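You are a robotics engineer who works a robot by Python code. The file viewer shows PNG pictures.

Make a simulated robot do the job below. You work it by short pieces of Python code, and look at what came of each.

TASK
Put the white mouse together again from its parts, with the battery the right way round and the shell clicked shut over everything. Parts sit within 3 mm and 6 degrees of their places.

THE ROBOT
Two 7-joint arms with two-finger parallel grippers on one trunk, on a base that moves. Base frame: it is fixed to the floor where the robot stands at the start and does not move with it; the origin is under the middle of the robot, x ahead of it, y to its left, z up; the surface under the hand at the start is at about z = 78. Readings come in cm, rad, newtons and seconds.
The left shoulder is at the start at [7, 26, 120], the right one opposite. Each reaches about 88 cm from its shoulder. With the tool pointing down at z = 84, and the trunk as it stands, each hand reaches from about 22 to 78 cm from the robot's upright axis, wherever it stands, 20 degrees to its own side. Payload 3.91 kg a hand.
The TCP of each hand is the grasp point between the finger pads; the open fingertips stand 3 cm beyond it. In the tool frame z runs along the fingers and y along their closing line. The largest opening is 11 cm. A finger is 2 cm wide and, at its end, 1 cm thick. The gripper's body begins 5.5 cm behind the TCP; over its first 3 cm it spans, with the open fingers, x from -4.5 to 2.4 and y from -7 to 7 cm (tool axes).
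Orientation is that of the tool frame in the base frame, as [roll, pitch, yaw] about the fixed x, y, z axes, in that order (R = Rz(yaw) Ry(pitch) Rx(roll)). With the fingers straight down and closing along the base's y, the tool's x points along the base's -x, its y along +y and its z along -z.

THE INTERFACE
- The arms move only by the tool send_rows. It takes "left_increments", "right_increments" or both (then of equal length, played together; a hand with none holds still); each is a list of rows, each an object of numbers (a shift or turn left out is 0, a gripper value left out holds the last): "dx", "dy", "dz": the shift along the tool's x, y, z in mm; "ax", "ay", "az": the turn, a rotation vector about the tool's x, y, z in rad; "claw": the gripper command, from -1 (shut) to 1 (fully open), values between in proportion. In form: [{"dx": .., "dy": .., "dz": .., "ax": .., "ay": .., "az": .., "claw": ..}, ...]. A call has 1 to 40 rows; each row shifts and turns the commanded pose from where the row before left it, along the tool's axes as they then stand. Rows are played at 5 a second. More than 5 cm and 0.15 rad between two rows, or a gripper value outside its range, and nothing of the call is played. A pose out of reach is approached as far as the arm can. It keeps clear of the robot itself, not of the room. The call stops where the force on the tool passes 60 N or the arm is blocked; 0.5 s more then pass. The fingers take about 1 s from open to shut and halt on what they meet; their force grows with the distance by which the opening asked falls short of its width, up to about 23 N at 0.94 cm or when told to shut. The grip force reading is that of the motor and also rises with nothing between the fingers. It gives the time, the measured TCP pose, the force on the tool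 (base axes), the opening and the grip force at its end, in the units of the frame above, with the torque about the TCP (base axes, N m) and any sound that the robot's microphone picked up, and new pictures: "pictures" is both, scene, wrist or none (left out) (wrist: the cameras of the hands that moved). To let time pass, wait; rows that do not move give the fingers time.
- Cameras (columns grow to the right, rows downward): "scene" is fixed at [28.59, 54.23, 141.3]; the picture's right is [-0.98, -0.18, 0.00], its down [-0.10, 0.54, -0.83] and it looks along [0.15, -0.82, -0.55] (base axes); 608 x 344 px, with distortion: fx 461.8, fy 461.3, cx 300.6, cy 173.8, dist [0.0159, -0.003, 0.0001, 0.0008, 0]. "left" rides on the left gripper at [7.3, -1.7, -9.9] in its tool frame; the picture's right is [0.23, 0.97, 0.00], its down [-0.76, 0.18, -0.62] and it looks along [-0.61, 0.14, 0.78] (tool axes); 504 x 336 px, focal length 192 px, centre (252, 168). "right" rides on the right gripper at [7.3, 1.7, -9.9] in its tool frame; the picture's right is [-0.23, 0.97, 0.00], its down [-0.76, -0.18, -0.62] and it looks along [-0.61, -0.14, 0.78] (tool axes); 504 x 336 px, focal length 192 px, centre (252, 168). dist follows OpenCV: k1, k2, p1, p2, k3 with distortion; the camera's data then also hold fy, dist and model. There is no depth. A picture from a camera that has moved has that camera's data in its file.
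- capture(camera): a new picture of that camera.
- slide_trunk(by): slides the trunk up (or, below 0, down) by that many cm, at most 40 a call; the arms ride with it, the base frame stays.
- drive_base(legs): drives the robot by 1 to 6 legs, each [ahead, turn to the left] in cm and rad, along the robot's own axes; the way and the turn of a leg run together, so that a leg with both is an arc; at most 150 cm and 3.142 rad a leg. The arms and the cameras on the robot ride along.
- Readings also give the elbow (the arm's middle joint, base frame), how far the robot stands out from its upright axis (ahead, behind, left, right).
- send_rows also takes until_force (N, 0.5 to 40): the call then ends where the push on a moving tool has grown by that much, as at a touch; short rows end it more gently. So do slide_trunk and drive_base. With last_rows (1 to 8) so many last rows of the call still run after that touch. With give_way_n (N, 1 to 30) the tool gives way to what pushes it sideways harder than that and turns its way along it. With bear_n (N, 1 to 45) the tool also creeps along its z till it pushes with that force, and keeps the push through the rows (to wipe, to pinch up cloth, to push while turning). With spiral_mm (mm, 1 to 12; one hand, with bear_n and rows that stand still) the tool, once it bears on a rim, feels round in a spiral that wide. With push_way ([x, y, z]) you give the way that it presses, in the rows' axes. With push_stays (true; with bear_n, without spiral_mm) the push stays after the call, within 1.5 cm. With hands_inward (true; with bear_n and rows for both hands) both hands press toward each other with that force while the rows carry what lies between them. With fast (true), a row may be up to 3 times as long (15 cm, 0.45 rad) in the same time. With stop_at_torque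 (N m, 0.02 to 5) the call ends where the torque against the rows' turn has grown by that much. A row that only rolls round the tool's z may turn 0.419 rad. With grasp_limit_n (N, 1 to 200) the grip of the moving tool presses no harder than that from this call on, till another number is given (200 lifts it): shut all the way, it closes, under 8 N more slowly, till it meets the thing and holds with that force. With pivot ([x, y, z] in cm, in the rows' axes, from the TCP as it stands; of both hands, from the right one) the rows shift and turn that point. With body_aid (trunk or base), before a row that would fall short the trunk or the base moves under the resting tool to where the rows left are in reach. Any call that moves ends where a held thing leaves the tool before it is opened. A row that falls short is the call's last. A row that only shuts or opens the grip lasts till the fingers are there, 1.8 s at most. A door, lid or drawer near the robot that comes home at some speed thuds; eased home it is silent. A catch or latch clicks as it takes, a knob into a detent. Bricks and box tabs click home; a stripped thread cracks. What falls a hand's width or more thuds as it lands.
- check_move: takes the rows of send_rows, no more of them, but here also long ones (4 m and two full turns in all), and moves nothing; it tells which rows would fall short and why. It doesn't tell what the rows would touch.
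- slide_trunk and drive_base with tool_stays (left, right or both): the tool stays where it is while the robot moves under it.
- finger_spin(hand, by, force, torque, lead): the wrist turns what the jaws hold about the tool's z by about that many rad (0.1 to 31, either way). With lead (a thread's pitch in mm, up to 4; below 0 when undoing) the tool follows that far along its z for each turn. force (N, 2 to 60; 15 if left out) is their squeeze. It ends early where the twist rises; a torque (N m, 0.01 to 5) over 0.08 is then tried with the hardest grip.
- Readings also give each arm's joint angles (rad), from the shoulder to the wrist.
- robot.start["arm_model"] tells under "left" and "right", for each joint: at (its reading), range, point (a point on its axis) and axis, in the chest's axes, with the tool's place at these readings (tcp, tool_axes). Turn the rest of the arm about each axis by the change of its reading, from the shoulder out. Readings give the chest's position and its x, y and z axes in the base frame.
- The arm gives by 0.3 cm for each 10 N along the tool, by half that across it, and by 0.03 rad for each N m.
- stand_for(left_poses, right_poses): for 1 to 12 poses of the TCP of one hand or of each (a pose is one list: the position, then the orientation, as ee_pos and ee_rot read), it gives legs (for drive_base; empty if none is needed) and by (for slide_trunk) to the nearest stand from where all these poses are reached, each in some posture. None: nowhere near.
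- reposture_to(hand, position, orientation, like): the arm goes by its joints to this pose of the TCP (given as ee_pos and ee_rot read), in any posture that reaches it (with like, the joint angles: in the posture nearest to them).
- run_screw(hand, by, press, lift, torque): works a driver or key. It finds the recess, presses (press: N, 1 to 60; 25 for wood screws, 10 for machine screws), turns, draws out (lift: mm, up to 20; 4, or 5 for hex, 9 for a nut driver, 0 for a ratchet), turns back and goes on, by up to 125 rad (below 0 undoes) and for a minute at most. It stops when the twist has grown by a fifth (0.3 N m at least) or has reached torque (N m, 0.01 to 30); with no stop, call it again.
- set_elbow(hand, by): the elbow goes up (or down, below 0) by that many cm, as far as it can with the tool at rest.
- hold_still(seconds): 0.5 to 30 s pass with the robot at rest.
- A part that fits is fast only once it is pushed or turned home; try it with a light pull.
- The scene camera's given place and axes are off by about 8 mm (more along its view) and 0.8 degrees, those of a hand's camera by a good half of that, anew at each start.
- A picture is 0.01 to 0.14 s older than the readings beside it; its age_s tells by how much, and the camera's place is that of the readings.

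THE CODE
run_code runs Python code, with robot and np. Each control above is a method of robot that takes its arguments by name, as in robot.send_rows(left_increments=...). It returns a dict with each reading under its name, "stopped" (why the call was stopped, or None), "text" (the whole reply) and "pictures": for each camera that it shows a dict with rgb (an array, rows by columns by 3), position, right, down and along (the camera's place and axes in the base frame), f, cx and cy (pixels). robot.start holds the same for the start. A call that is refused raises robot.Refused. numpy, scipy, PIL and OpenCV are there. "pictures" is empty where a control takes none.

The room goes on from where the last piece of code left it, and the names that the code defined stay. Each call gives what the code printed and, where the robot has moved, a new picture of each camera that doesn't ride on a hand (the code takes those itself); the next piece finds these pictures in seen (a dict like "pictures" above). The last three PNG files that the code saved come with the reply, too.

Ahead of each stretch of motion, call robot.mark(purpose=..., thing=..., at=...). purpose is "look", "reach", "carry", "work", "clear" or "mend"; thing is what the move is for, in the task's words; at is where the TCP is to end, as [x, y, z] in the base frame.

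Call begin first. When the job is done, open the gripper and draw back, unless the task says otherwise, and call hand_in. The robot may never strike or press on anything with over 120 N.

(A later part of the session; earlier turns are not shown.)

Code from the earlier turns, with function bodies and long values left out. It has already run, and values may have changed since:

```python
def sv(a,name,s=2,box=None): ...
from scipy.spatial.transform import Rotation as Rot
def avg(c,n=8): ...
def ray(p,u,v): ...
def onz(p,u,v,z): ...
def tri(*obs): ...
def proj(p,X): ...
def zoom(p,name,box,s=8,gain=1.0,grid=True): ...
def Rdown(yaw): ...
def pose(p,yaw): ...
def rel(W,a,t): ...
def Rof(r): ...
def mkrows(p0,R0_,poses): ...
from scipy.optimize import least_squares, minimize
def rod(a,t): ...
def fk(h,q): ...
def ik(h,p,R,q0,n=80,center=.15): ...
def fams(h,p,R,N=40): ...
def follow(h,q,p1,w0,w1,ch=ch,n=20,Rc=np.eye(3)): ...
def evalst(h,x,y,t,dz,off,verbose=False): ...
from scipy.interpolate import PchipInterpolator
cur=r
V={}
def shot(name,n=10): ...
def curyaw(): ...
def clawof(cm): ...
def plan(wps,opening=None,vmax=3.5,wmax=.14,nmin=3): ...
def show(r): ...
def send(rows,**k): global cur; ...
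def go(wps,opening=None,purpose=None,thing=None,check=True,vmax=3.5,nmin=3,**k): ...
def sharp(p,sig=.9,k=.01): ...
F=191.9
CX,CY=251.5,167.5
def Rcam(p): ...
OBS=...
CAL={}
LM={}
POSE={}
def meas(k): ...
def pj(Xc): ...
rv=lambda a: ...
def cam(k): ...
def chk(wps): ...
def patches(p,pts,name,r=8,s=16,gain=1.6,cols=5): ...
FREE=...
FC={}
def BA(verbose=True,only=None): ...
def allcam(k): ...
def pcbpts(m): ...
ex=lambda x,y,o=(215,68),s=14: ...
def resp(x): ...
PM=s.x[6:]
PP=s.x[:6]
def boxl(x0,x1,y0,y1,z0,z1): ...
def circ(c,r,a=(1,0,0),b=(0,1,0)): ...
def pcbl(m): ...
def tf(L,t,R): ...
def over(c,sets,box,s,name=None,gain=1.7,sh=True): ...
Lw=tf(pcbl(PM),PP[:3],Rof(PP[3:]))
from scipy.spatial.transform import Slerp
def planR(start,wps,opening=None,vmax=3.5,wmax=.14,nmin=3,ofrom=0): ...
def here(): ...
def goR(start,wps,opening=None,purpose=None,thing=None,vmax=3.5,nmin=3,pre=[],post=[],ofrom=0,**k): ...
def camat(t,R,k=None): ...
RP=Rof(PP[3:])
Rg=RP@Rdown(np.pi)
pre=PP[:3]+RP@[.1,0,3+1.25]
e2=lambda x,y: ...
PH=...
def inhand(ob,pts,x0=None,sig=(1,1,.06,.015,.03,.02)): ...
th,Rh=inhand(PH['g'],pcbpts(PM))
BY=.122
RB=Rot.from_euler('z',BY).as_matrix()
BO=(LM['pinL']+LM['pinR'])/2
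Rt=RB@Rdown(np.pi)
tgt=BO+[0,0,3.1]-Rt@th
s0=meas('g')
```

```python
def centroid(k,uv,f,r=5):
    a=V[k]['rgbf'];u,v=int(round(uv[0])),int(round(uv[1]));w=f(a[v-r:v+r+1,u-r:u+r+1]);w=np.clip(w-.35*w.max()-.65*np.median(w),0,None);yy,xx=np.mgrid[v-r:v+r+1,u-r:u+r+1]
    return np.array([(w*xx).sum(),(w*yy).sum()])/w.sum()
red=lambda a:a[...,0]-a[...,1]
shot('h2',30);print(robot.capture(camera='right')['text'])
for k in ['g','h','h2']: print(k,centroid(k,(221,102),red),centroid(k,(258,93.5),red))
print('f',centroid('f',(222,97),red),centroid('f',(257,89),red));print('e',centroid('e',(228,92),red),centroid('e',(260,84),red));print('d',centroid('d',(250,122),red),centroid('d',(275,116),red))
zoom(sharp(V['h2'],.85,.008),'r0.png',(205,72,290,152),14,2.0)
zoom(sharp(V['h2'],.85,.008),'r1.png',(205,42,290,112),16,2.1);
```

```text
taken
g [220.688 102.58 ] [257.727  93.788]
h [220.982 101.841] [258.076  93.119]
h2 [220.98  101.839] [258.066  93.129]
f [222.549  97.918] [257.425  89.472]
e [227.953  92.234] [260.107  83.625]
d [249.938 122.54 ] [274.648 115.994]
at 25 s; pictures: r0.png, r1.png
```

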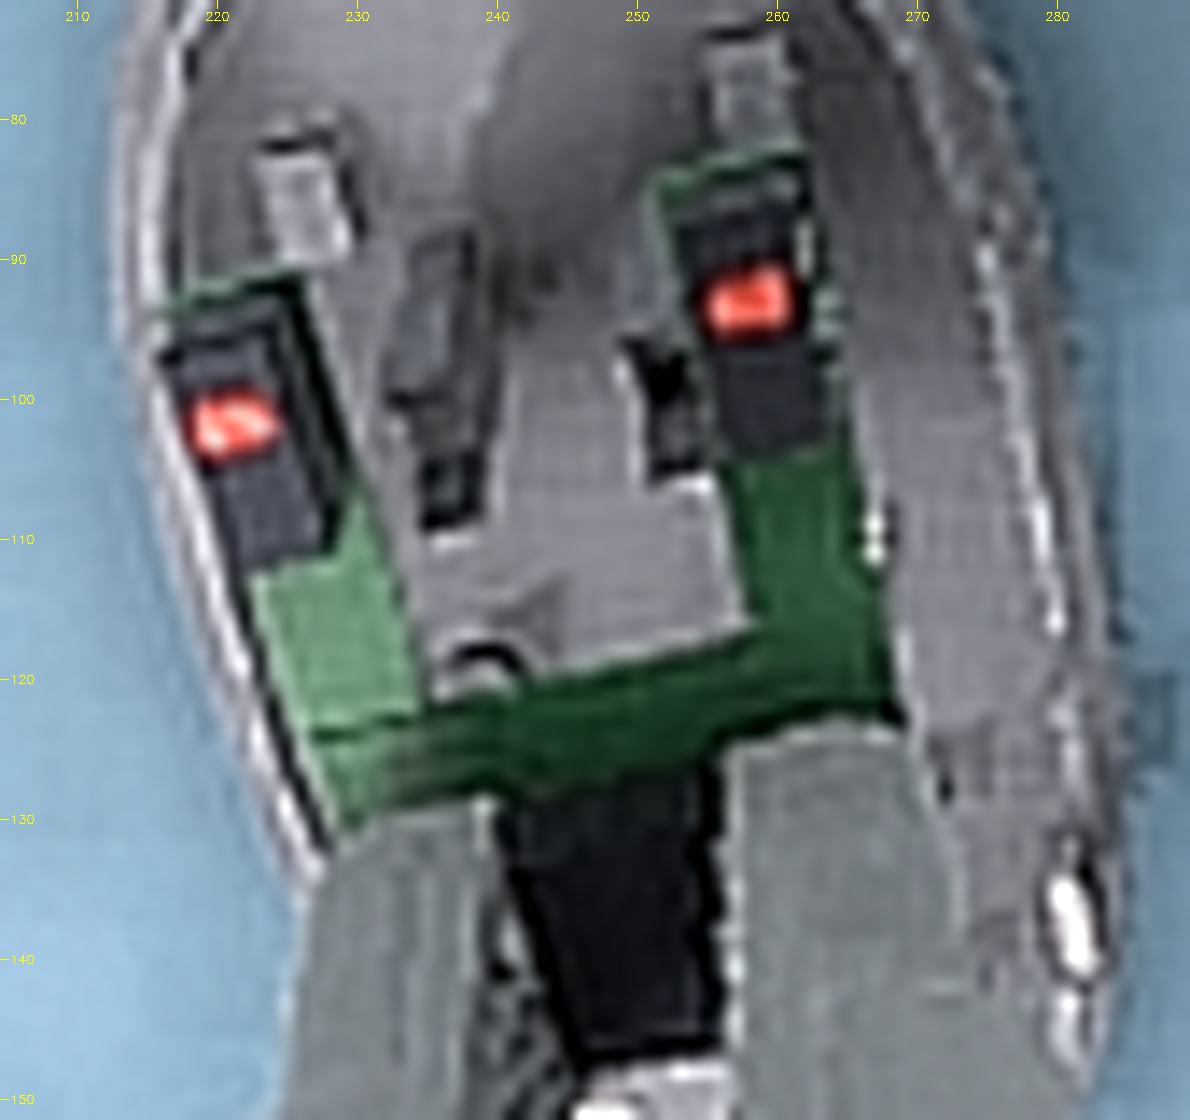

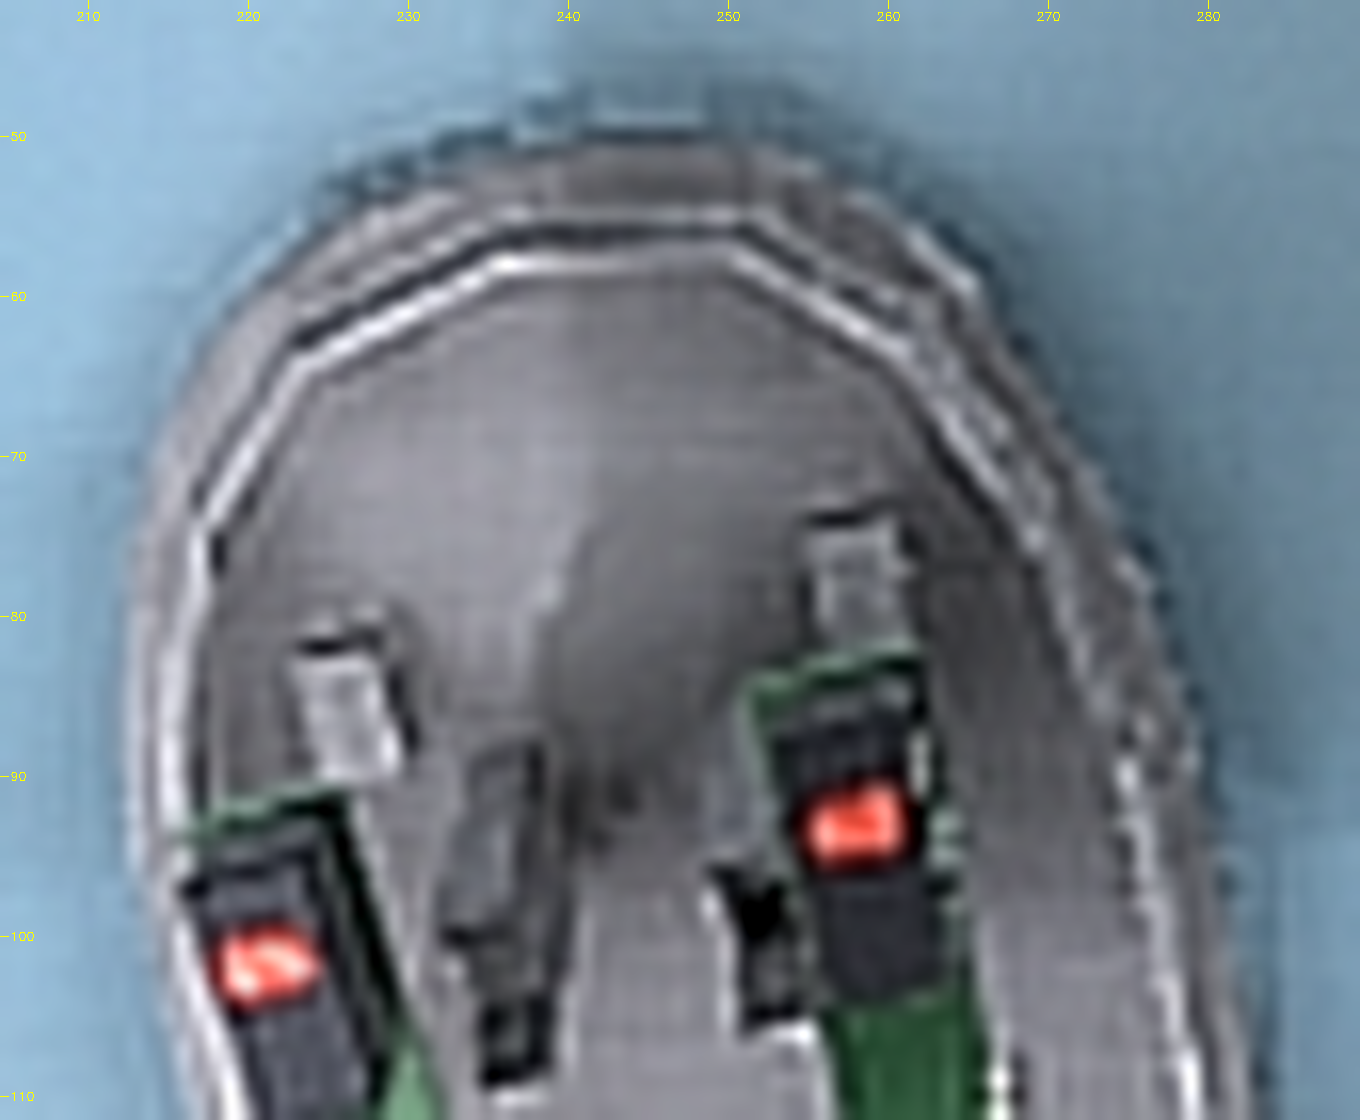

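```python
ec=lambda x,y:ex(x,y,(205,12),18);ec1=lambda x,y:ex(x,y,(215,65),17);eb=lambda x,y:ex(x,y,(155,68),13)
BN='py pz mx my cx cy cz ff fr fy fz p0 p1 pi po ph br r0 r1 ry rh'.split()
bm0=np.array([1.14,.9,-3.4,1.34,-2.07,2.35,.9,2.74,2.0,.64,2.3,3.0,3.7,1.05,1.45,.25,.27,-1.4,-2.7,1.34,.35])
def basepts(m):
    py,pz,mx,my,cx,cy,cz,ff,fr,fy,fz,p0,p1,pi,po,ph,br,r0,r1,ry,rh=m
    o=dict(plus=(mx,-my,0),minus=(mx,my,0),cp=(cx,-cy,cz),cm=(cx,cy,cz))
    for s,n in [(1,'L'),(-1,'R')]:
        o.update({'pin'+n:(0,s*py,pz),'f%sf'%n:(ff,s*fy,fz),'f%sr'%n:(fr,s*fy,fz),'pfo'+n:(p1,s*po,ph),'pfi'+n:(p1,s*pi,ph),'pro'+n:(p0,s*po,ph),'pri'+n:(p0,s*pi,ph),'bf'+n:(br,s*py,ph/2),'bs'+n:(0,s*py-br,ph/2),'r0'+n:(r0,s*ry,rh),'r1'+n:(r1,s*ry,rh)})
    return {k:np.array(v) for k,v in o.items()}
BOb={k:dict(o) for k,o in {**OBS,**{k:v[1] for k,v in FREE.items()}}.items() if k in('b','c','L0','S0')}
BOb['c'].update(pfoL=ec(154,347),pfiL=ec(268,317),priL=ec(315,521),proL=ec(205,550),pfiR=ec(830,150),pfoR=ec(945,123),proR=ec(972,333),priR=ec(860,365),bfL=ec1(312,230)+(.5,),bfR=ec1(783,112)+(.5,),r0L=ec1(342,641),r1L=ec1(420,890),r0R=ec1(912,502),r1R=ec1(958,772))
BOb['b'].update(bsL=eb(752,608)+(.5,),bsR=eb(712,340)+(.6,),r0R=eb(888,368)+(.5,),r0L=eb(930,692)+(.5,),r1L=eb(1079,690)+(.5,))
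BOb['h']=dict(cp=e2(1075,918),pfoL=e2(255,157),pfiL=e2(332,142),pfiR=e2(706,46),pfoR=e2(784,31),bfL=e2(476,656)+(.5,),fLr=e2(451,537)+(.7,),fRr=e2(682,487)+(.7,))
hv=['b','c','h']
def fitbase():
    global BM,BO,BY,RB
    M={k:(POSE[k] if k in OBS else meas(k)) for k in hv}
    def r(x,rep=False):
        pts=basepts(x[4:4+len(bm0)]);R=rv([0,0,x[3]]);y=x[4+len(bm0):].reshape(-1,6);o=[(y/([.075]*3+[.002]*3)).ravel(),(x[4:4+len(bm0)]-bm0)/.5]
        for k,ob in BOb.items():
            c=FC[k] if k in FC else camat(M[k][0]+y[hv.index(k),:3],rv(y[hv.index(k),3:])@M[k][1])
            for n,uv in ob.items():
                if n in pts:
                    e=proj(c,x[:3]+R@pts[n])[0]-uv[:2];o.append(e/(uv[2] if len(uv)>2 else .3))
                    if rep and abs(e).max()>.6: print('res',k,n,e)
        return np.concatenate(o)
    s=least_squares(r,np.r_[BO,BY,bm0,np.zeros(6*len(hv))]);r(s.x,True);C=np.linalg.inv(s.jac.T@s.jac)
    BO=s.x[:3];BY=s.x[3];RB=rv([0,0,BY]);BM=s.x[4:4+len(bm0)];y=s.x[4+len(bm0):].reshape(-1,6)
    print(s.cost,BO,BY,dict(zip(BN,BM.round(2).tolist())))
    out={}
    for i,k in enumerate(hv):
        out[k]=(M[k][0]+y[i,:3],rv(y[i,3:])@M[k][1]);A=np.zeros((3,len(s.x)));A[:,:3]=-np.eye(3);j=4+len(bm0)+6*i;A[:,j:j+3]=np.eye(3)
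        print(k,out[k][0],y[i],np.sqrt(np.diag(A@C@A.T)))
    return out
HP=fitbase()
PH['h']=dict(redL=(220.98,101.84),redR=(258.07,93.12),pFL=e2(152,303),pFR=e2(806,143),fiL=e2(300,265),fiR=e2(646,180),soL=e2(232,583),siL=e2(340,555),siR=e2(724,466),soR=e2(835,443),uL=e2(428,700),uR=e2(750,630),cRL=e2(570,1073))
th,Rh=inhand(PH['h'],pcbpts(PM),np.array([-.13,-.05,3.29,0.005,.035,0]),(.05,.05,.04,.01,.015,.01))
def rep(P_):
    print('holes in base frame',(P_[0]+P_[1]@(th+Rh@[0,0,-.16])-BO)@RB,'rot',Rot.from_matrix(RB.T@P_[1]@Rh).as_rotvec())
rep(HP['h'])
def basel(m):
    py,pz,mx,my,cx,cy,cz,ff,fr,fy,fz,p0,p1,pi,po,ph,br,r0,r1,ry,rh=m;L=[]
    for s in (1,-1):
        L+=[circ((0,s*py,ph),br),circ((0,s*py,pz),.1)]+boxl(p0,p1,s*pi,s*po,0,ph)+boxl(fr-.12,ff+.12,s*fy-.17,s*fy+.17,0,fz)+boxl(cx-.35,cx+.35,s*cy-.06,s*cy+.06,0,cz)
        for x in (r0,r1):L+=boxl(x-.08,x+.08,s*ry-.28,s*ry+.28,0,rh)
    return L
over(camat(*HP['h'],'h'),[tf(basel(BM),BO,RB),tf(tf(pcbl(PM),th,Rh),*HP['h'])],(205,66,290,152),14,'r0.png',2.0);
over(camat(*HP['b'],'b'),[tf(basel(BM),BO,RB)],(155,68,270,140),13,'r1.png',2.0);
over(camat(*HP['c'],'c'),[tf(basel(BM),BO,RB)],(195,10,295,140),10,'r2.png',2.0);
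```

```text
19.996373441149483 [ 59.033 -21.955  78.09 ] 0.11867897750550861 {'py': 1.13, 'pz': 0.95, 'mx': -3.4, 'my': 1.33, 'cx': -2.07, 'cy': 2.34, 'cz': 0.88, 'ff': 2.72, 'fr': 1.97, 'fy': 0.63, 'fz': 2.38, 'p0': 2.9, 'p1': 3.55, 'pi': 1.09, 'po': 1.53, 'ph': 0.3, 'br': 0.34, 'r0': -1.4, 'r1': -2.74, 'ry': 1.41, 'rh': 0.51}
b [ 54.782 -23.067  88.992] [ 0.011 -0.002 -0.012 -0.    -0.    -0.   ] [0.028 0.036 0.076]
c [ 55.578 -21.907  84.417] [-0.032 -0.008 -0.058 -0.     0.     0.   ] [0.024 0.014 0.062]
h [ 58.992 -21.949  84.522] [0.061 0.063 0.033 0.    0.    0.   ] [0.041 0.018 0.069]
inhand [-0.124 -0.034  3.294  0.009  0.015 -0.   ] [0.014 0.013 0.03  0.008 0.009 0.004] 9.617922601856407
holes in base frame [-0.168  0.053  2.977] rot [0.011 0.016 0.   ]
at 25 s; pictures: r0.png, r1.png, r2.png
```

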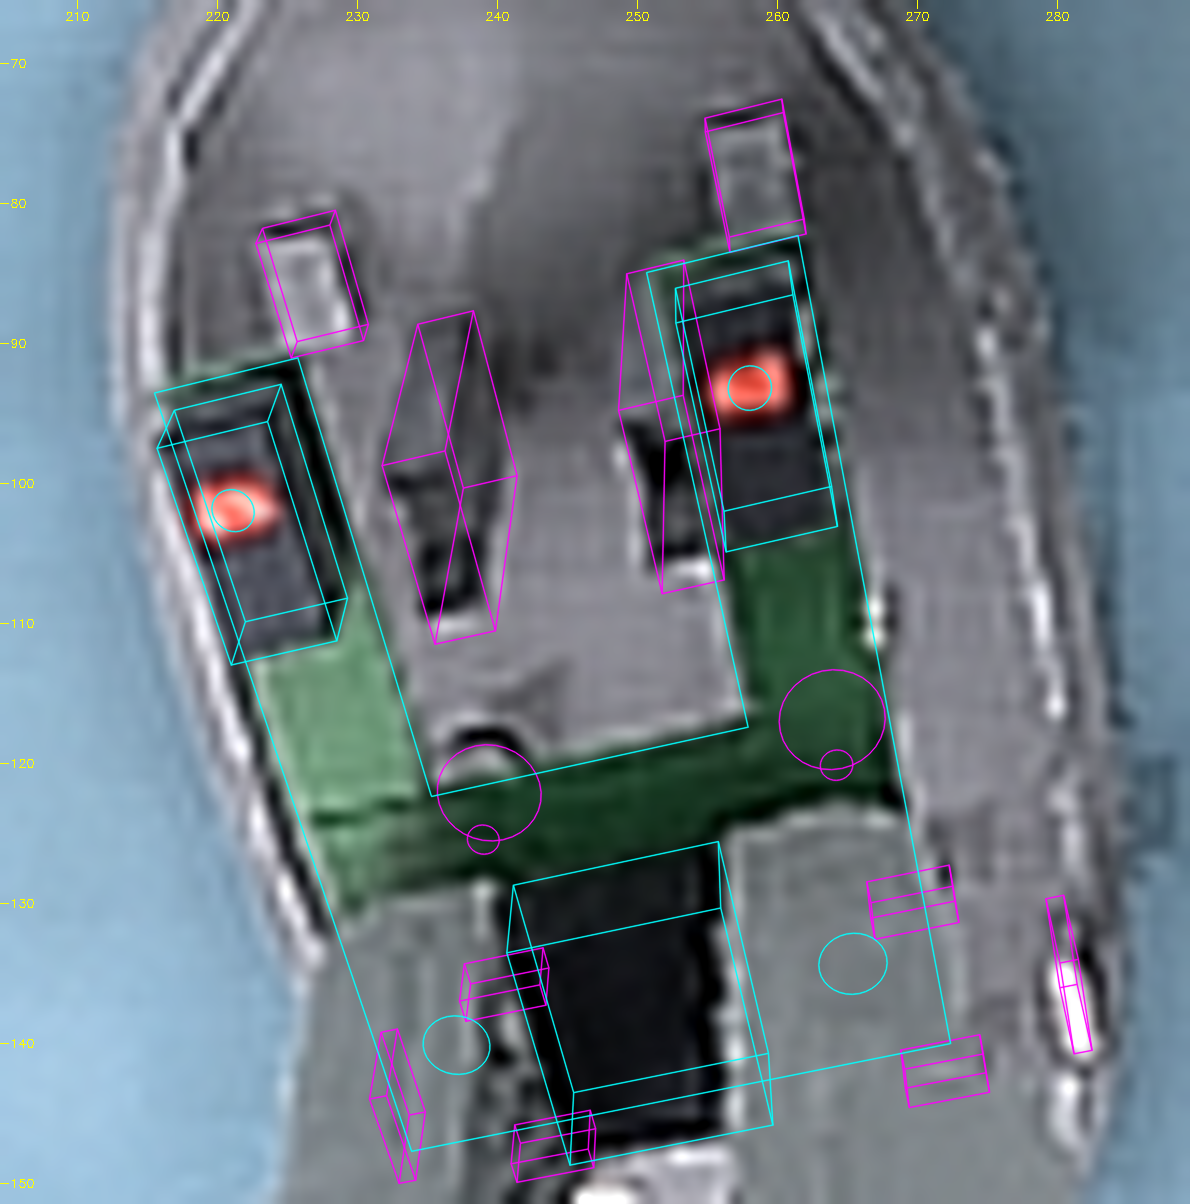

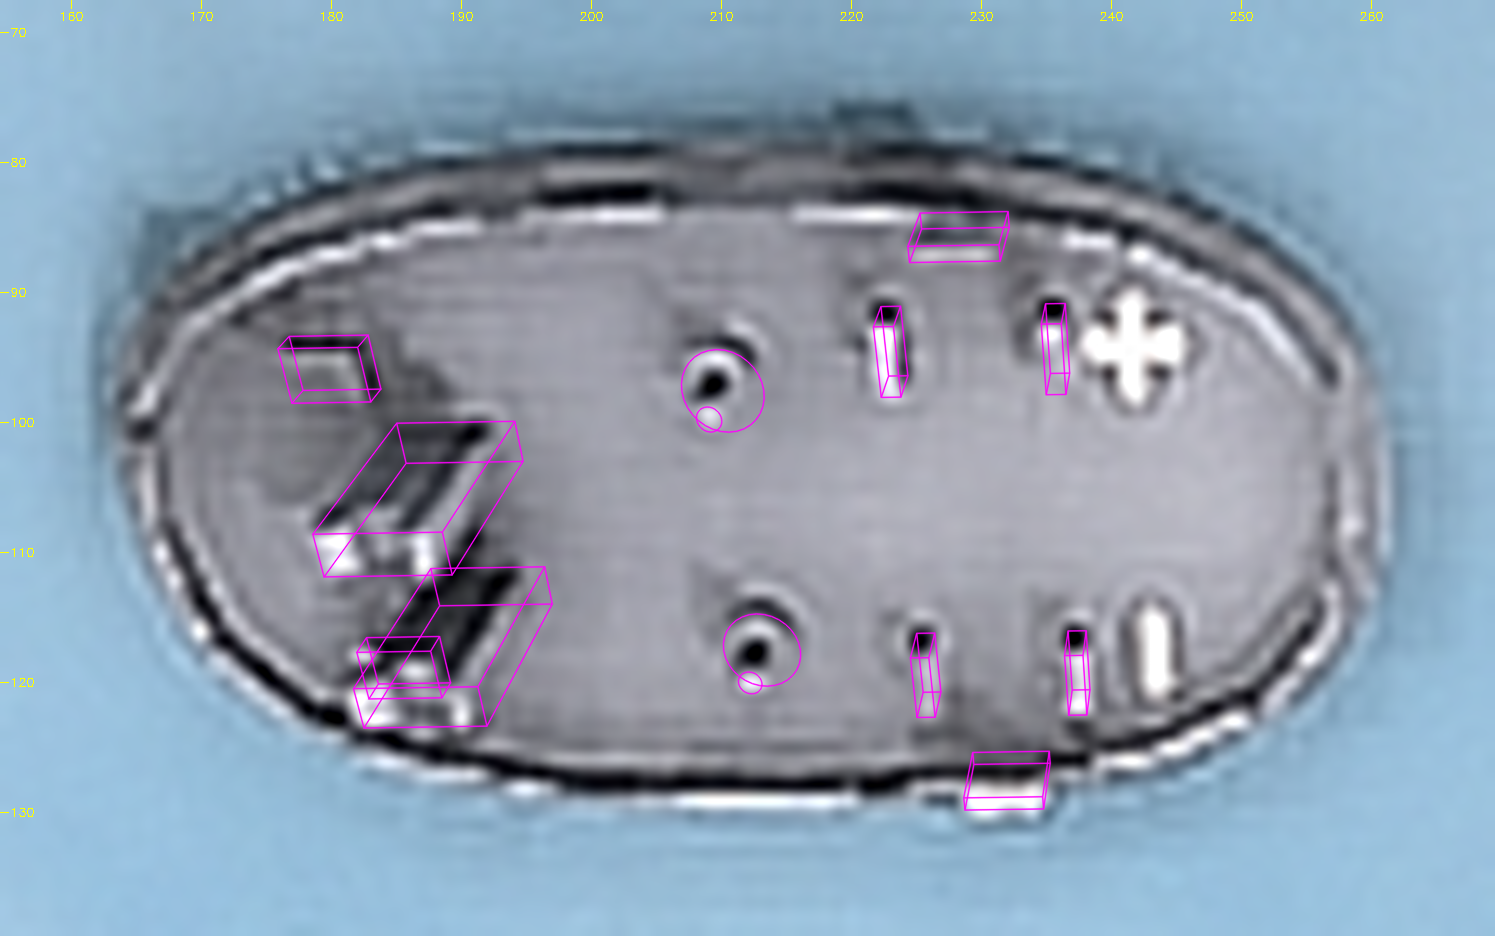

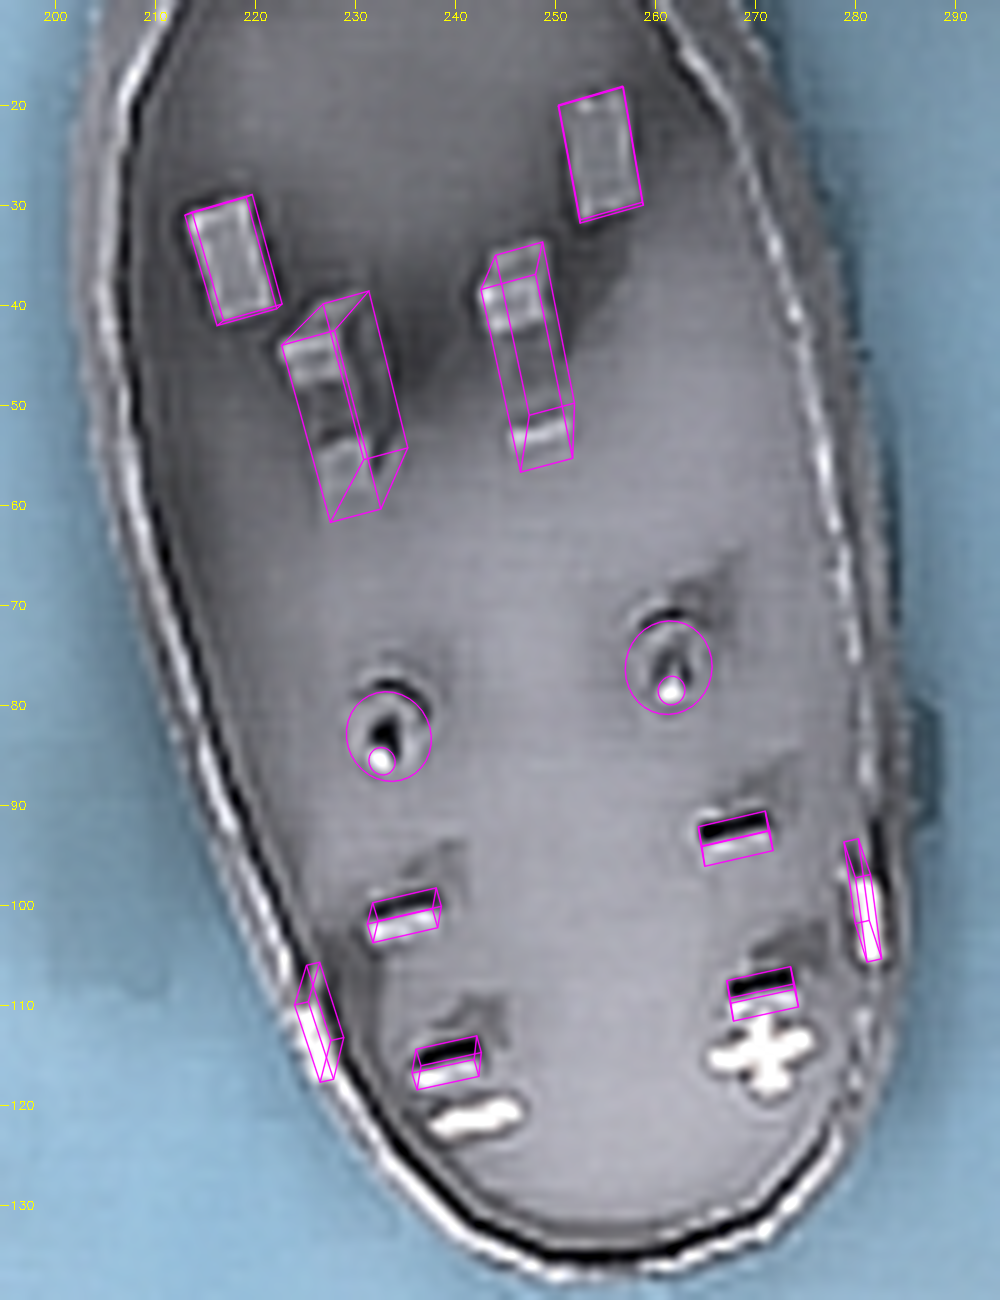

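```python
robot.mark(purpose='carry',thing='circuit board',at=[59.16,-21.98,82.8])
send([dict(dx=.9,dy=.3,dz=1.5),dict(dx=.8,dy=.2,dz=2.5),dict(dz=3.5),dict(dz=4),dict(dz=3.5),dict(dz=2.2)],until_force=3)
shot('i',30);print(meas('i')[0]);print(centroid('i',(221,102),red),centroid('i',(258,93.5),red))
Pi=(HP['h'][0]+HP['h'][1]@[.17,.05,1.72],HP['h'][1])
over(camat(*Pi,'i'),[tf(basel(BM),BO,RB),tf(tf(pcbl(PM),th,Rh),*Pi)],(205,72,295,162),13,'r0.png',2.0);
zoom(sharp(V['i'],.85,.008),'r1.png',(205,72,295,162),14,2.0);
```

```text
pos [59.25, -22.18, 82.79] rot [-3.14, 0.001, 0.12] yaw 3.262 F [0.0, 0.8, 1.2] T [0.01, 0.01, -0.06] open 1.12 13.9 q [1.686, 0.532, 2.101, 1.618, 0.981, 0.073, 0.209] stopped None
  | time: 26.5
  | right joints allow a turn about the tool's z of: [3.142, -3.316]
[ 59.245 -22.143  82.799]
[220.969 101.756] [258.066  93.145]
at 27 s; pictures: scene, r0.png, r1.png
```

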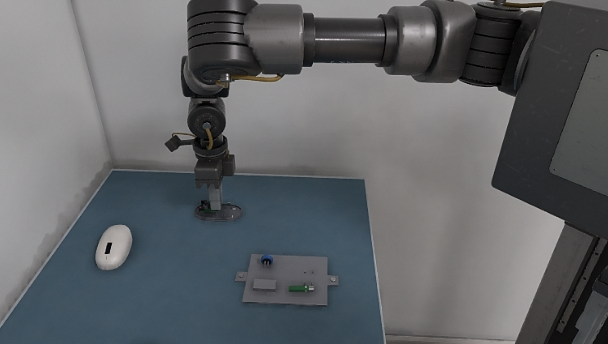

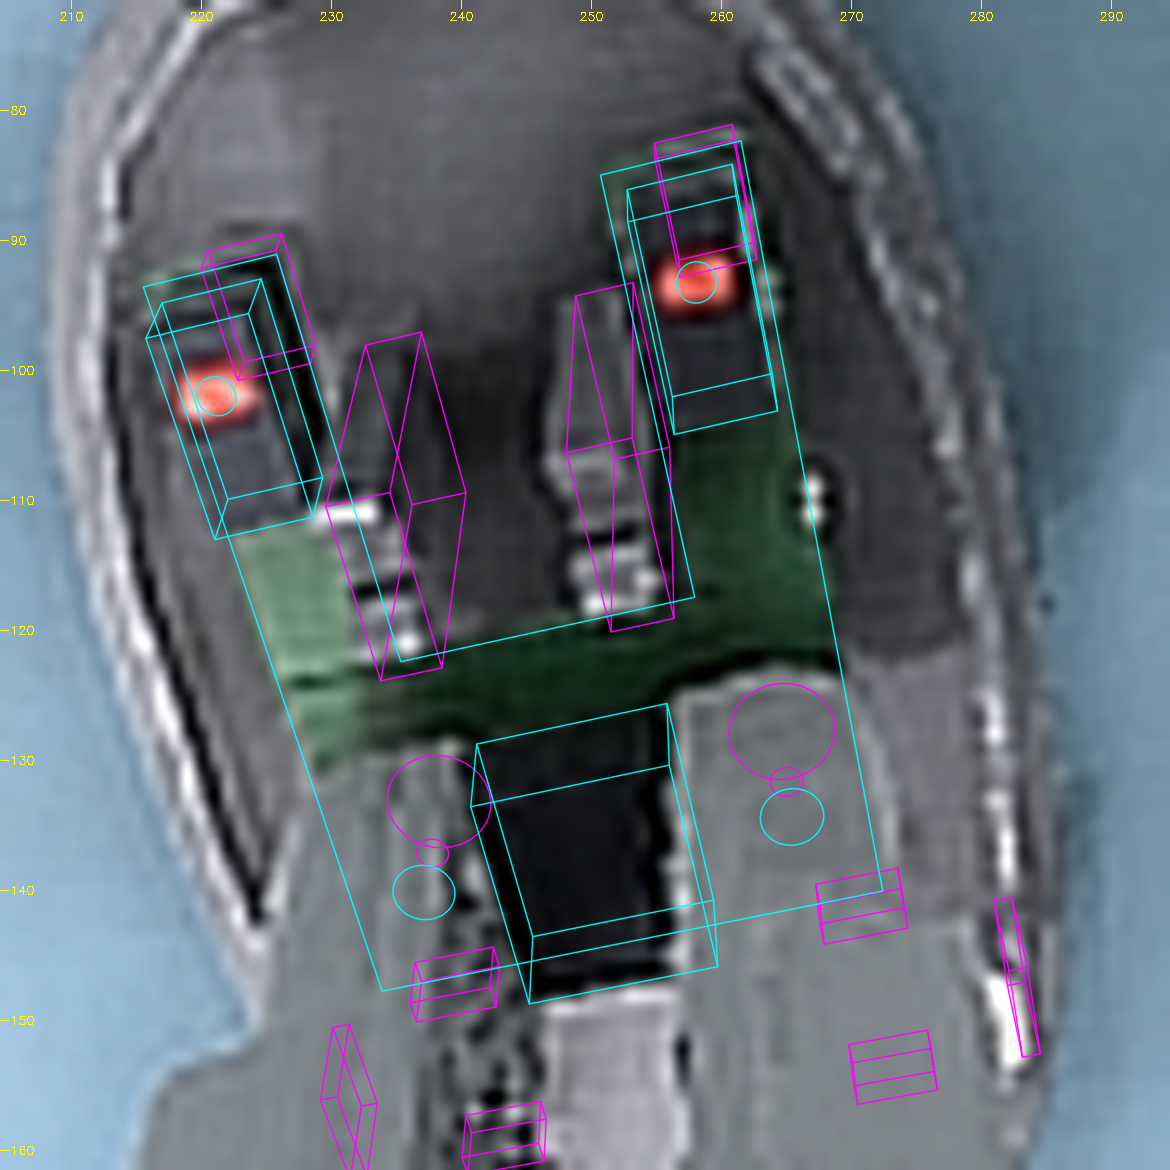

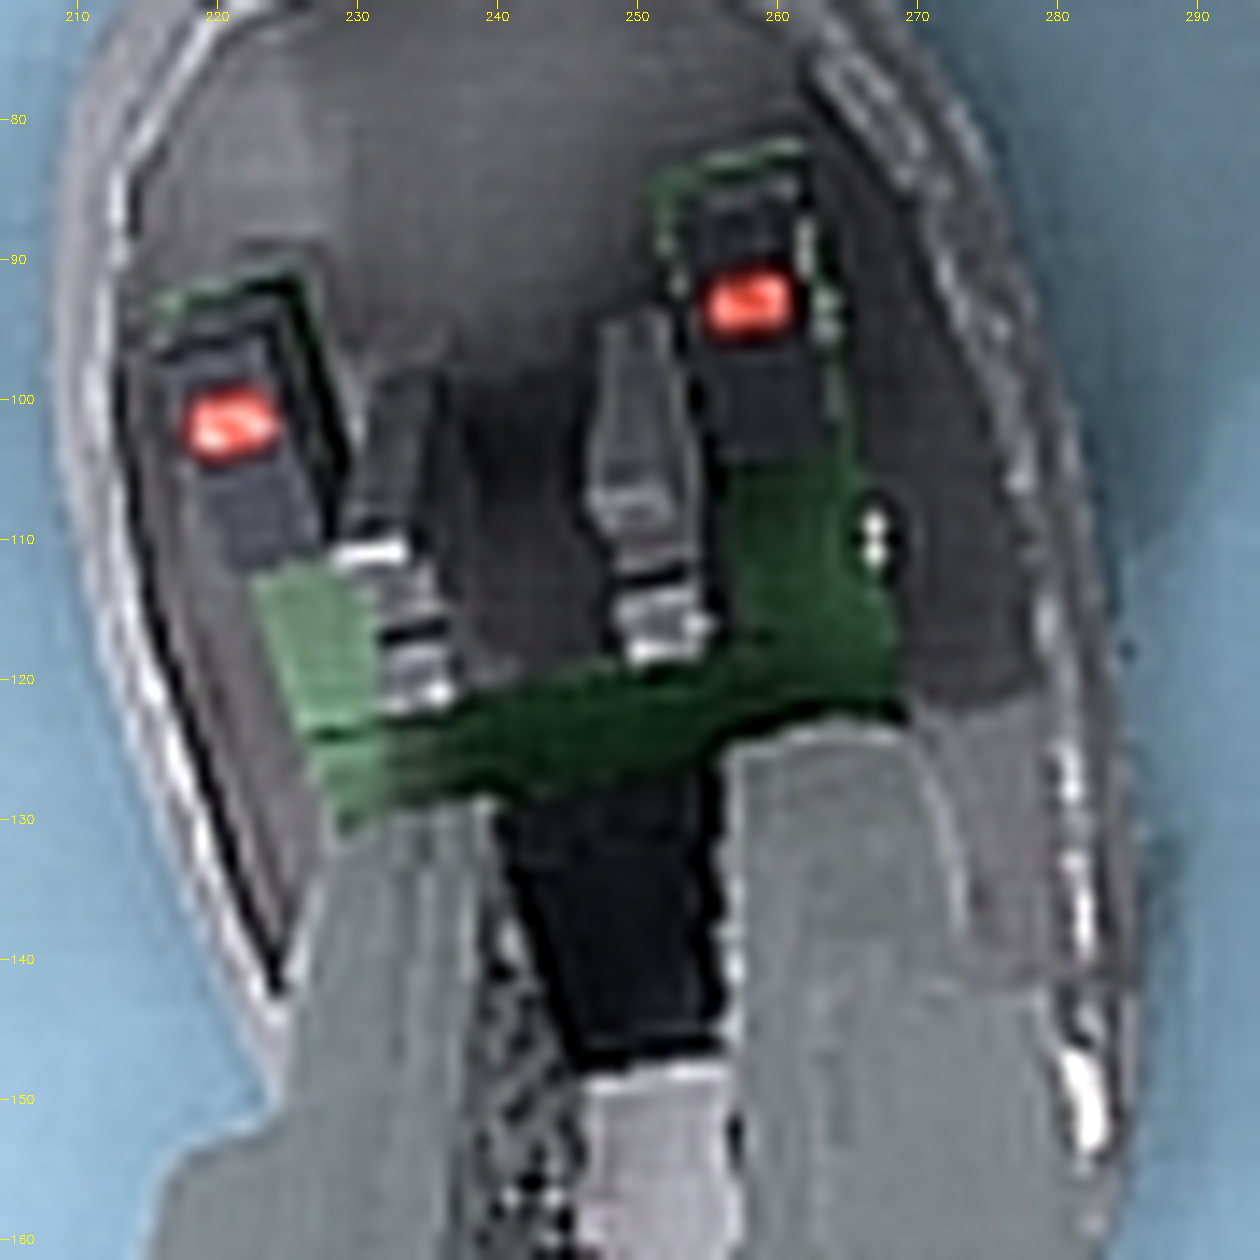

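```python
BOb['i']=dict(cp=e2(1083,1101),fLf=e2(375,563)+(.5,),fRf=e2(629,505)+(.5,),fLr=e2(420,700)+(.5,),fRr=e2(668,647)+(.5,))
hv=['b','c','h','i'];HP=fitbase();rep(HP['i'])
over(camat(*HP['i'],'i'),[tf(basel(BM),BO,RB),tf(tf(pcbl(PM),th,Rh),*HP['i'])],(205,72,295,162),13,'r0.png',2.0);
```

```text
res h fLr [ 0.587 -0.641]
res h fRr [ 0.406 -0.73 ]
22.481409298975407 [ 59.039 -21.968  78.073] 0.11862476081175431 {'py': 1.13, 'pz': 0.95, 'mx': -3.4, 'my': 1.34, 'cx': -2.07, 'cy': 2.34, 'cz': 0.89, 'ff': 2.72, 'fr': 1.97, 'fy': 0.63, 'fz': 2.32, 'p0': 2.91, 'p1': 3.56, 'pi': 1.09, 'po': 1.53, 'ph': 0.29, 'br': 0.34, 'r0': -1.4, 'r1': -2.75, 'ry': 1.41, 'rh': 0.5}
b [ 54.787 -23.082  88.978] [ 0.016 -0.017 -0.026 -0.    -0.    -0.   ] [0.027 0.035 0.075]
c [ 55.593 -21.921  84.42 ] [-0.017 -0.022 -0.054  0.     0.     0.   ] [0.023 0.014 0.059]
h [ 59.013 -21.961  84.522] [ 0.082  0.052  0.034  0.     0.    -0.   ] [0.039 0.018 0.067]
i [ 59.209 -22.094  82.808] [-0.036  0.05   0.009  0.    -0.     0.001] [0.043 0.017 0.068]
holes in base frame [ 0.026 -0.103  1.281] rot [0.011 0.016 0.002]
at 27 s; pictures: r0.png
```

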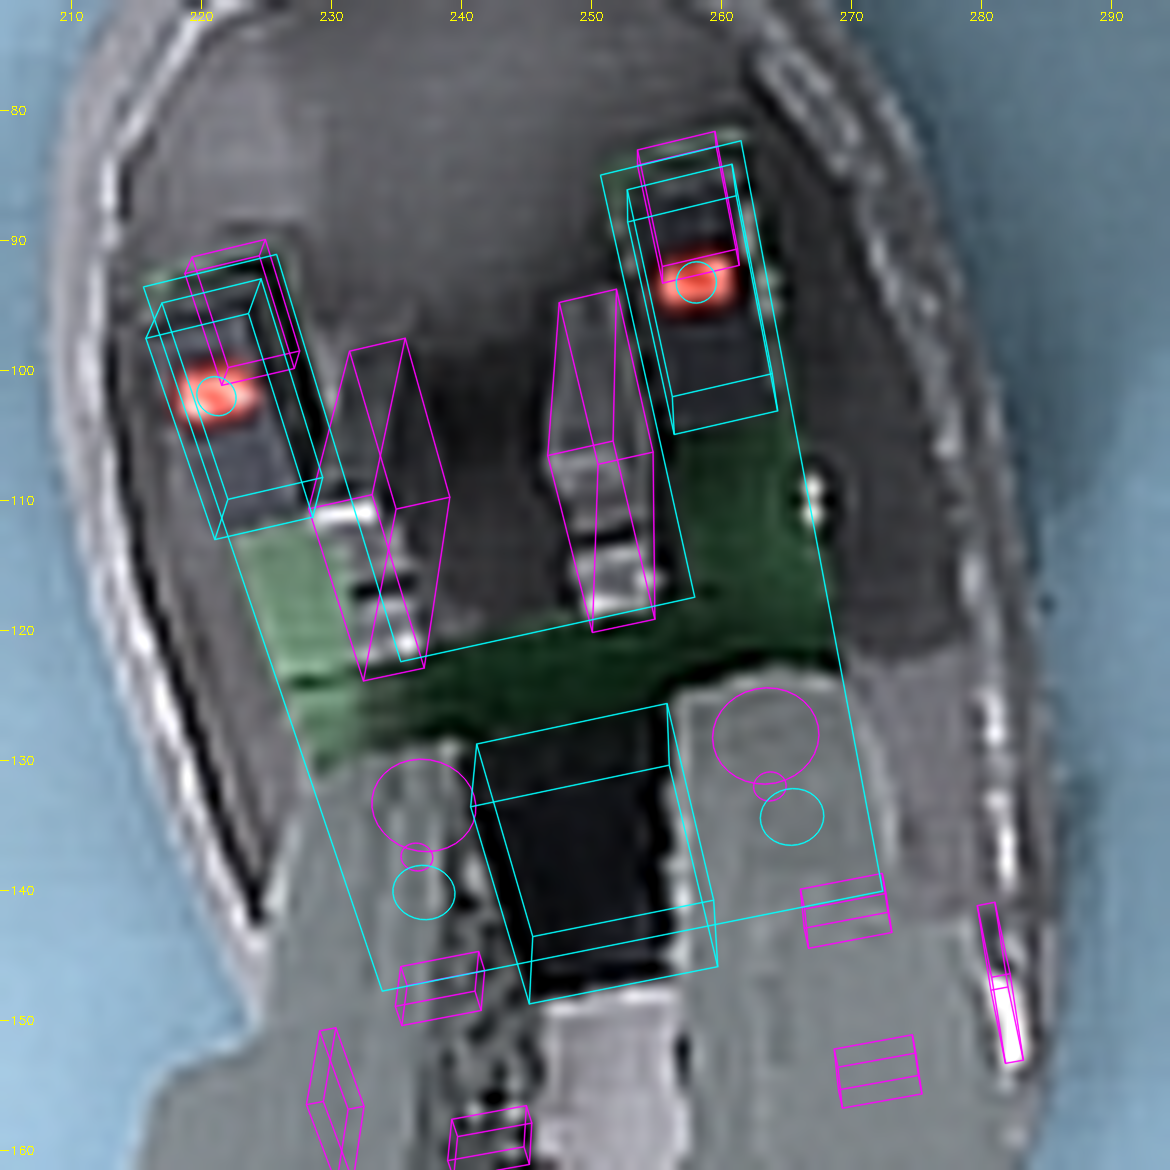

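```python
robot.mark(purpose='carry',thing='circuit board',at=[59.18,-21.99,81.85])
send([dict(dy=-.7,dx=-.1,dz=.7),dict(dy=-.3,dz=.8)]+[dict(dz=.8)]*12,until_force=3)
shot('j',30);print(meas('j')[0]);print(centroid('j',(221,102),red),centroid('j',(258,93.5),red))
Pj=(HP['i'][0]+HP['i'][1]@[-.01,-.1,meas('i')[0][2]-meas('j')[0][2]],HP['i'][1])
over(camat(*Pj,'j'),[tf(basel(BM),BO,RB),tf(tf(pcbl(PM),th,Rh),*Pj)],(205,72,295,167),13,'r0.png',2.0);
zoom(sharp(V['j'],.85,.008),'r1.png',(205,72,295,167),14,2.0);
```

```text
pos [59.23, -22.01, 82.31] rot [-3.14, 0.001, 0.119] yaw 3.261 F [0.7, 0.3, 0.8] T [-0.05, 0.02, 0.0] open 1.12 14.0 q [1.67, 0.532, 2.115, 1.609, 0.976, 0.065, 0.216] stopped stopped in row 12 (right hand): the force on the tool changed by as much as was asked; the commanded pose now lies on the row's line, as far along as the tool got
  | time: 29.4
  | right joints allow a turn about the tool's z of: [3.142, -3.316]
  | stopped in row 12 (right hand): the force on the tool changed by as much as was asked; the commanded pose now lies on the row's line, as far along as the tool got
[ 59.195 -21.979  82.154]
[220.981 101.759] [258.095  93.122]
at 29 s; pictures: scene, r0.png, r1.png
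```

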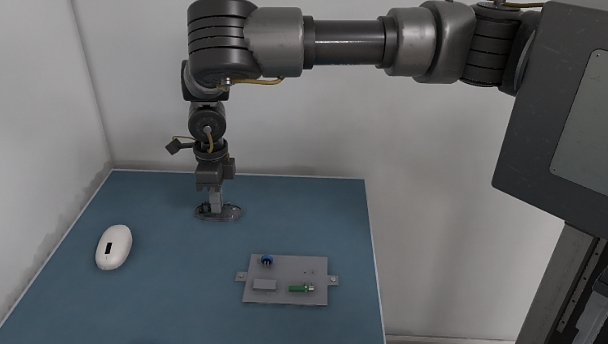

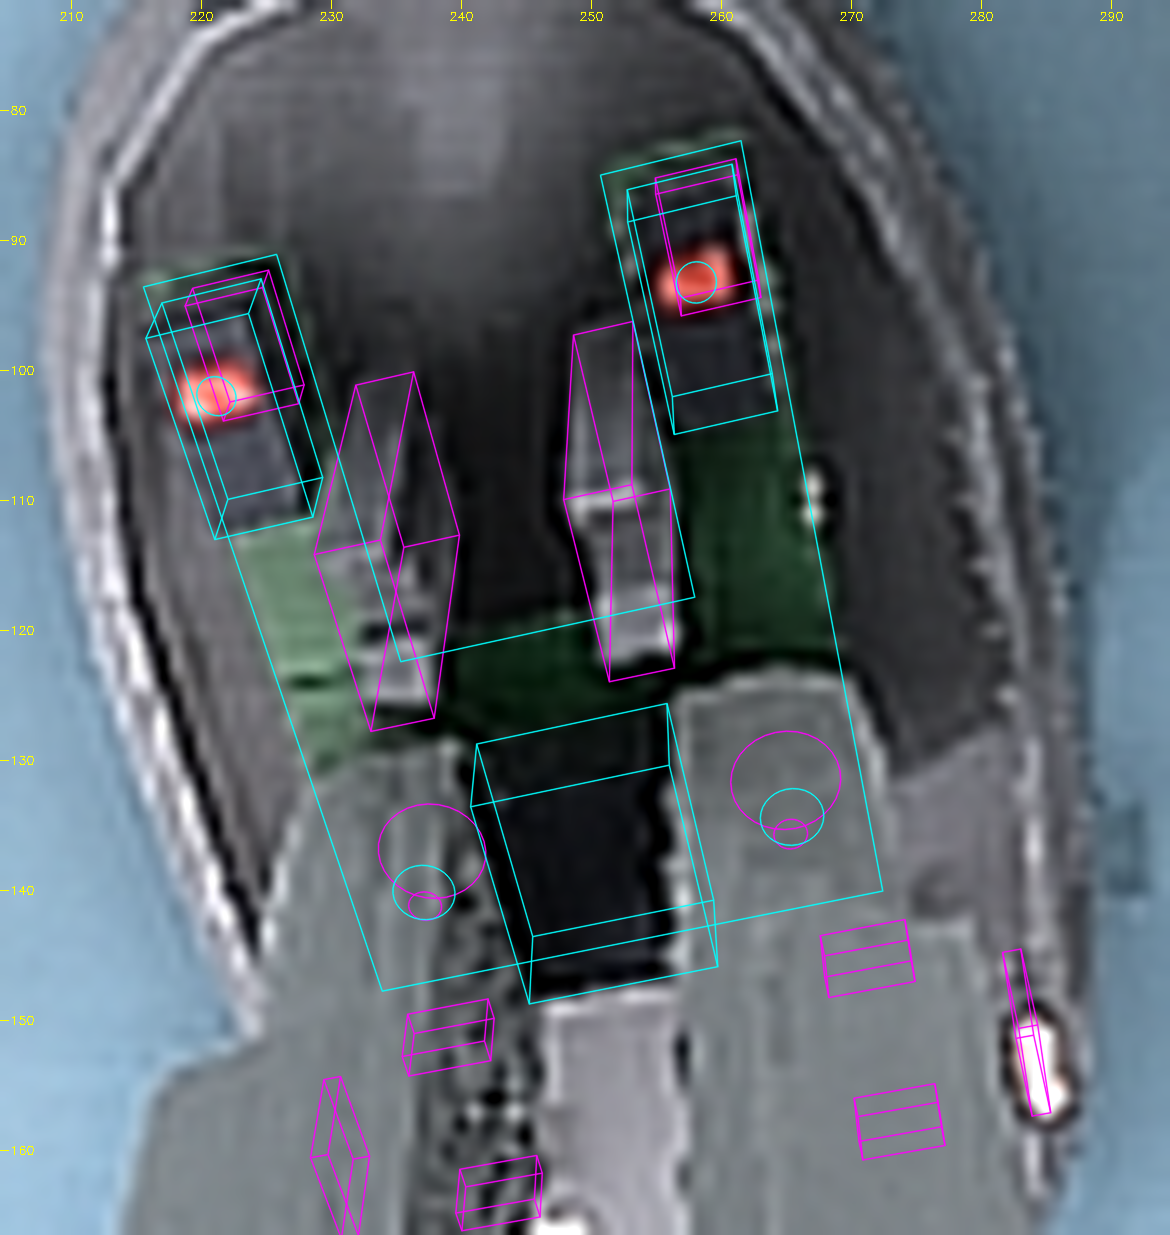

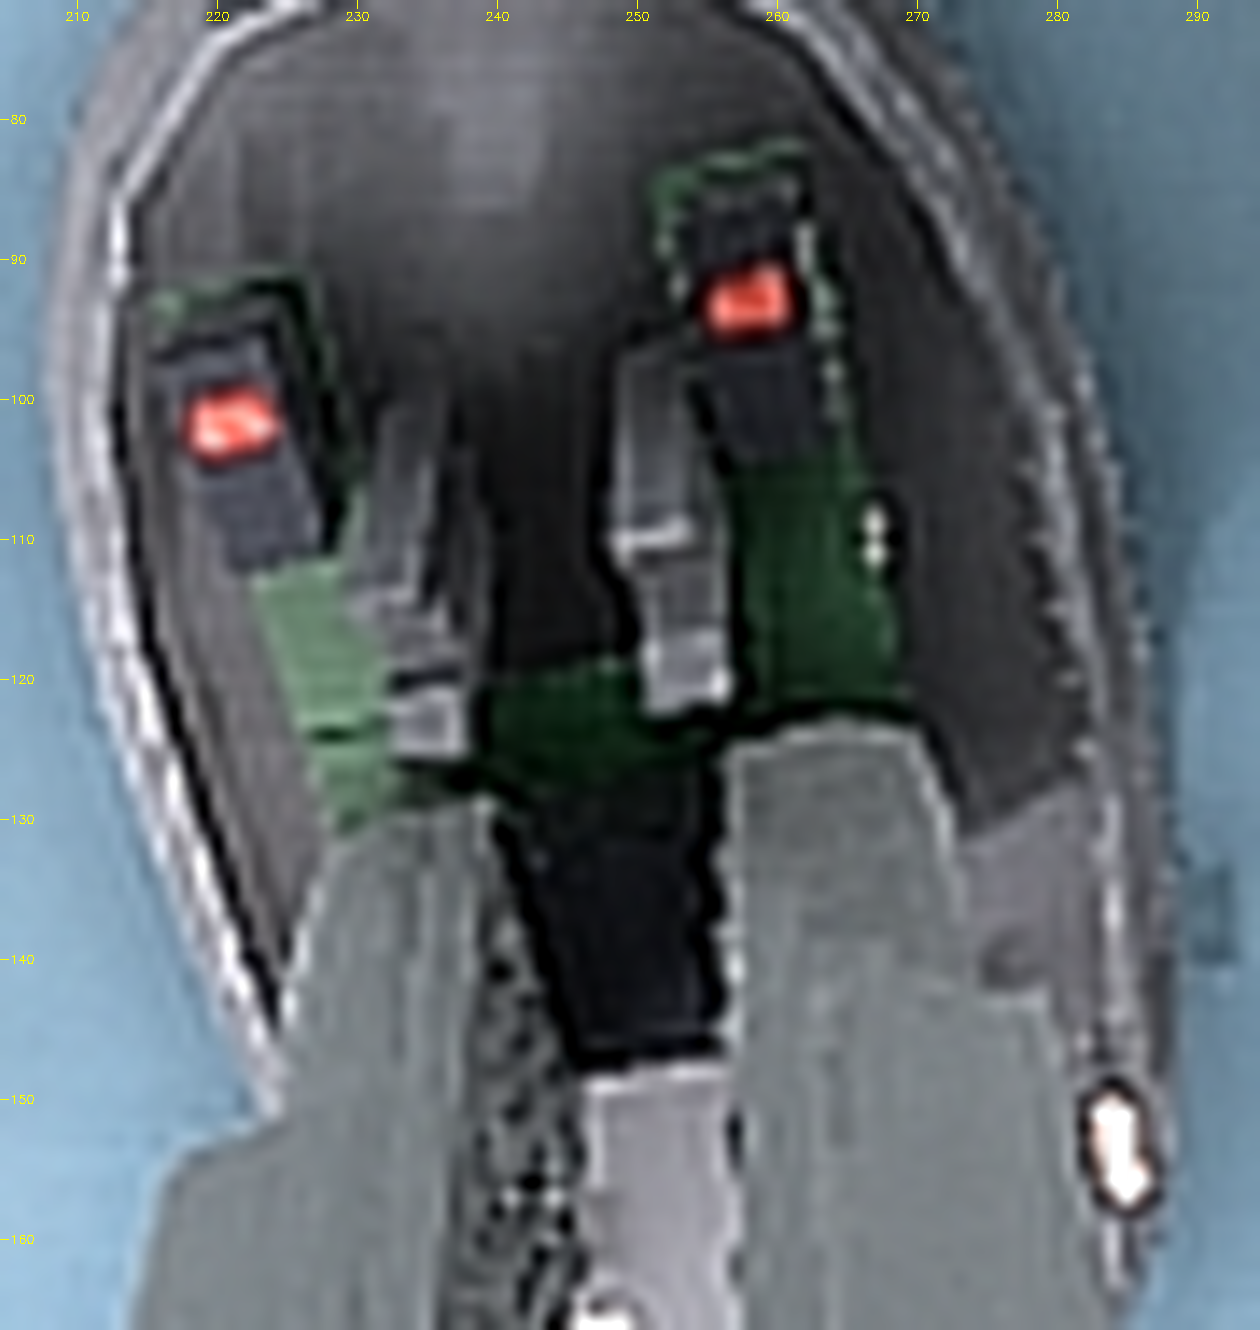

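```python
robot.mark(purpose='clear',thing='circuit board',at=[59.2,-22,83.6])
send([dict(dz=-.3,claw=clawof(1.8)),dict(dz=-.3,claw=clawof(2.6)),dict(dz=-.5,claw=clawof(3.4)),dict(dz=-1.5),dict(dz=-4),dict(dz=-5),dict(dz=-3)])
shot('k',30);print(meas('k')[0])
Pk=(Pj[0]+[0,0,1.46],Pj[1])
seat=tf(pcbl(PM),BO+[0,0,.46],RB)
over(camat(*Pk,'k'),[tf(basel(BM),BO,RB),seat],(205,67,295,160),13,'r0.png',2.0);
zoom(sharp(V['k'],.85,.008),'r1.png',(205,67,295,160),14,2.0);
```

```text
pos [59.11, -21.89, 83.64] rot [-3.14, 0.001, 0.12] yaw 3.262 F [0.6, -0.4, 0.2] T [0.01, 0.0, -0.02] open 3.44 0.1 q [1.703, 0.522, 2.082, 1.634, 0.99, 0.079, 0.204] stopped None
  | time: 31.6
  | right joints allow a turn about the tool's z of: [3.142, -3.316]
[ 59.121 -21.92   83.628]
at 32 s; pictures: scene, r0.png, r1.png
```

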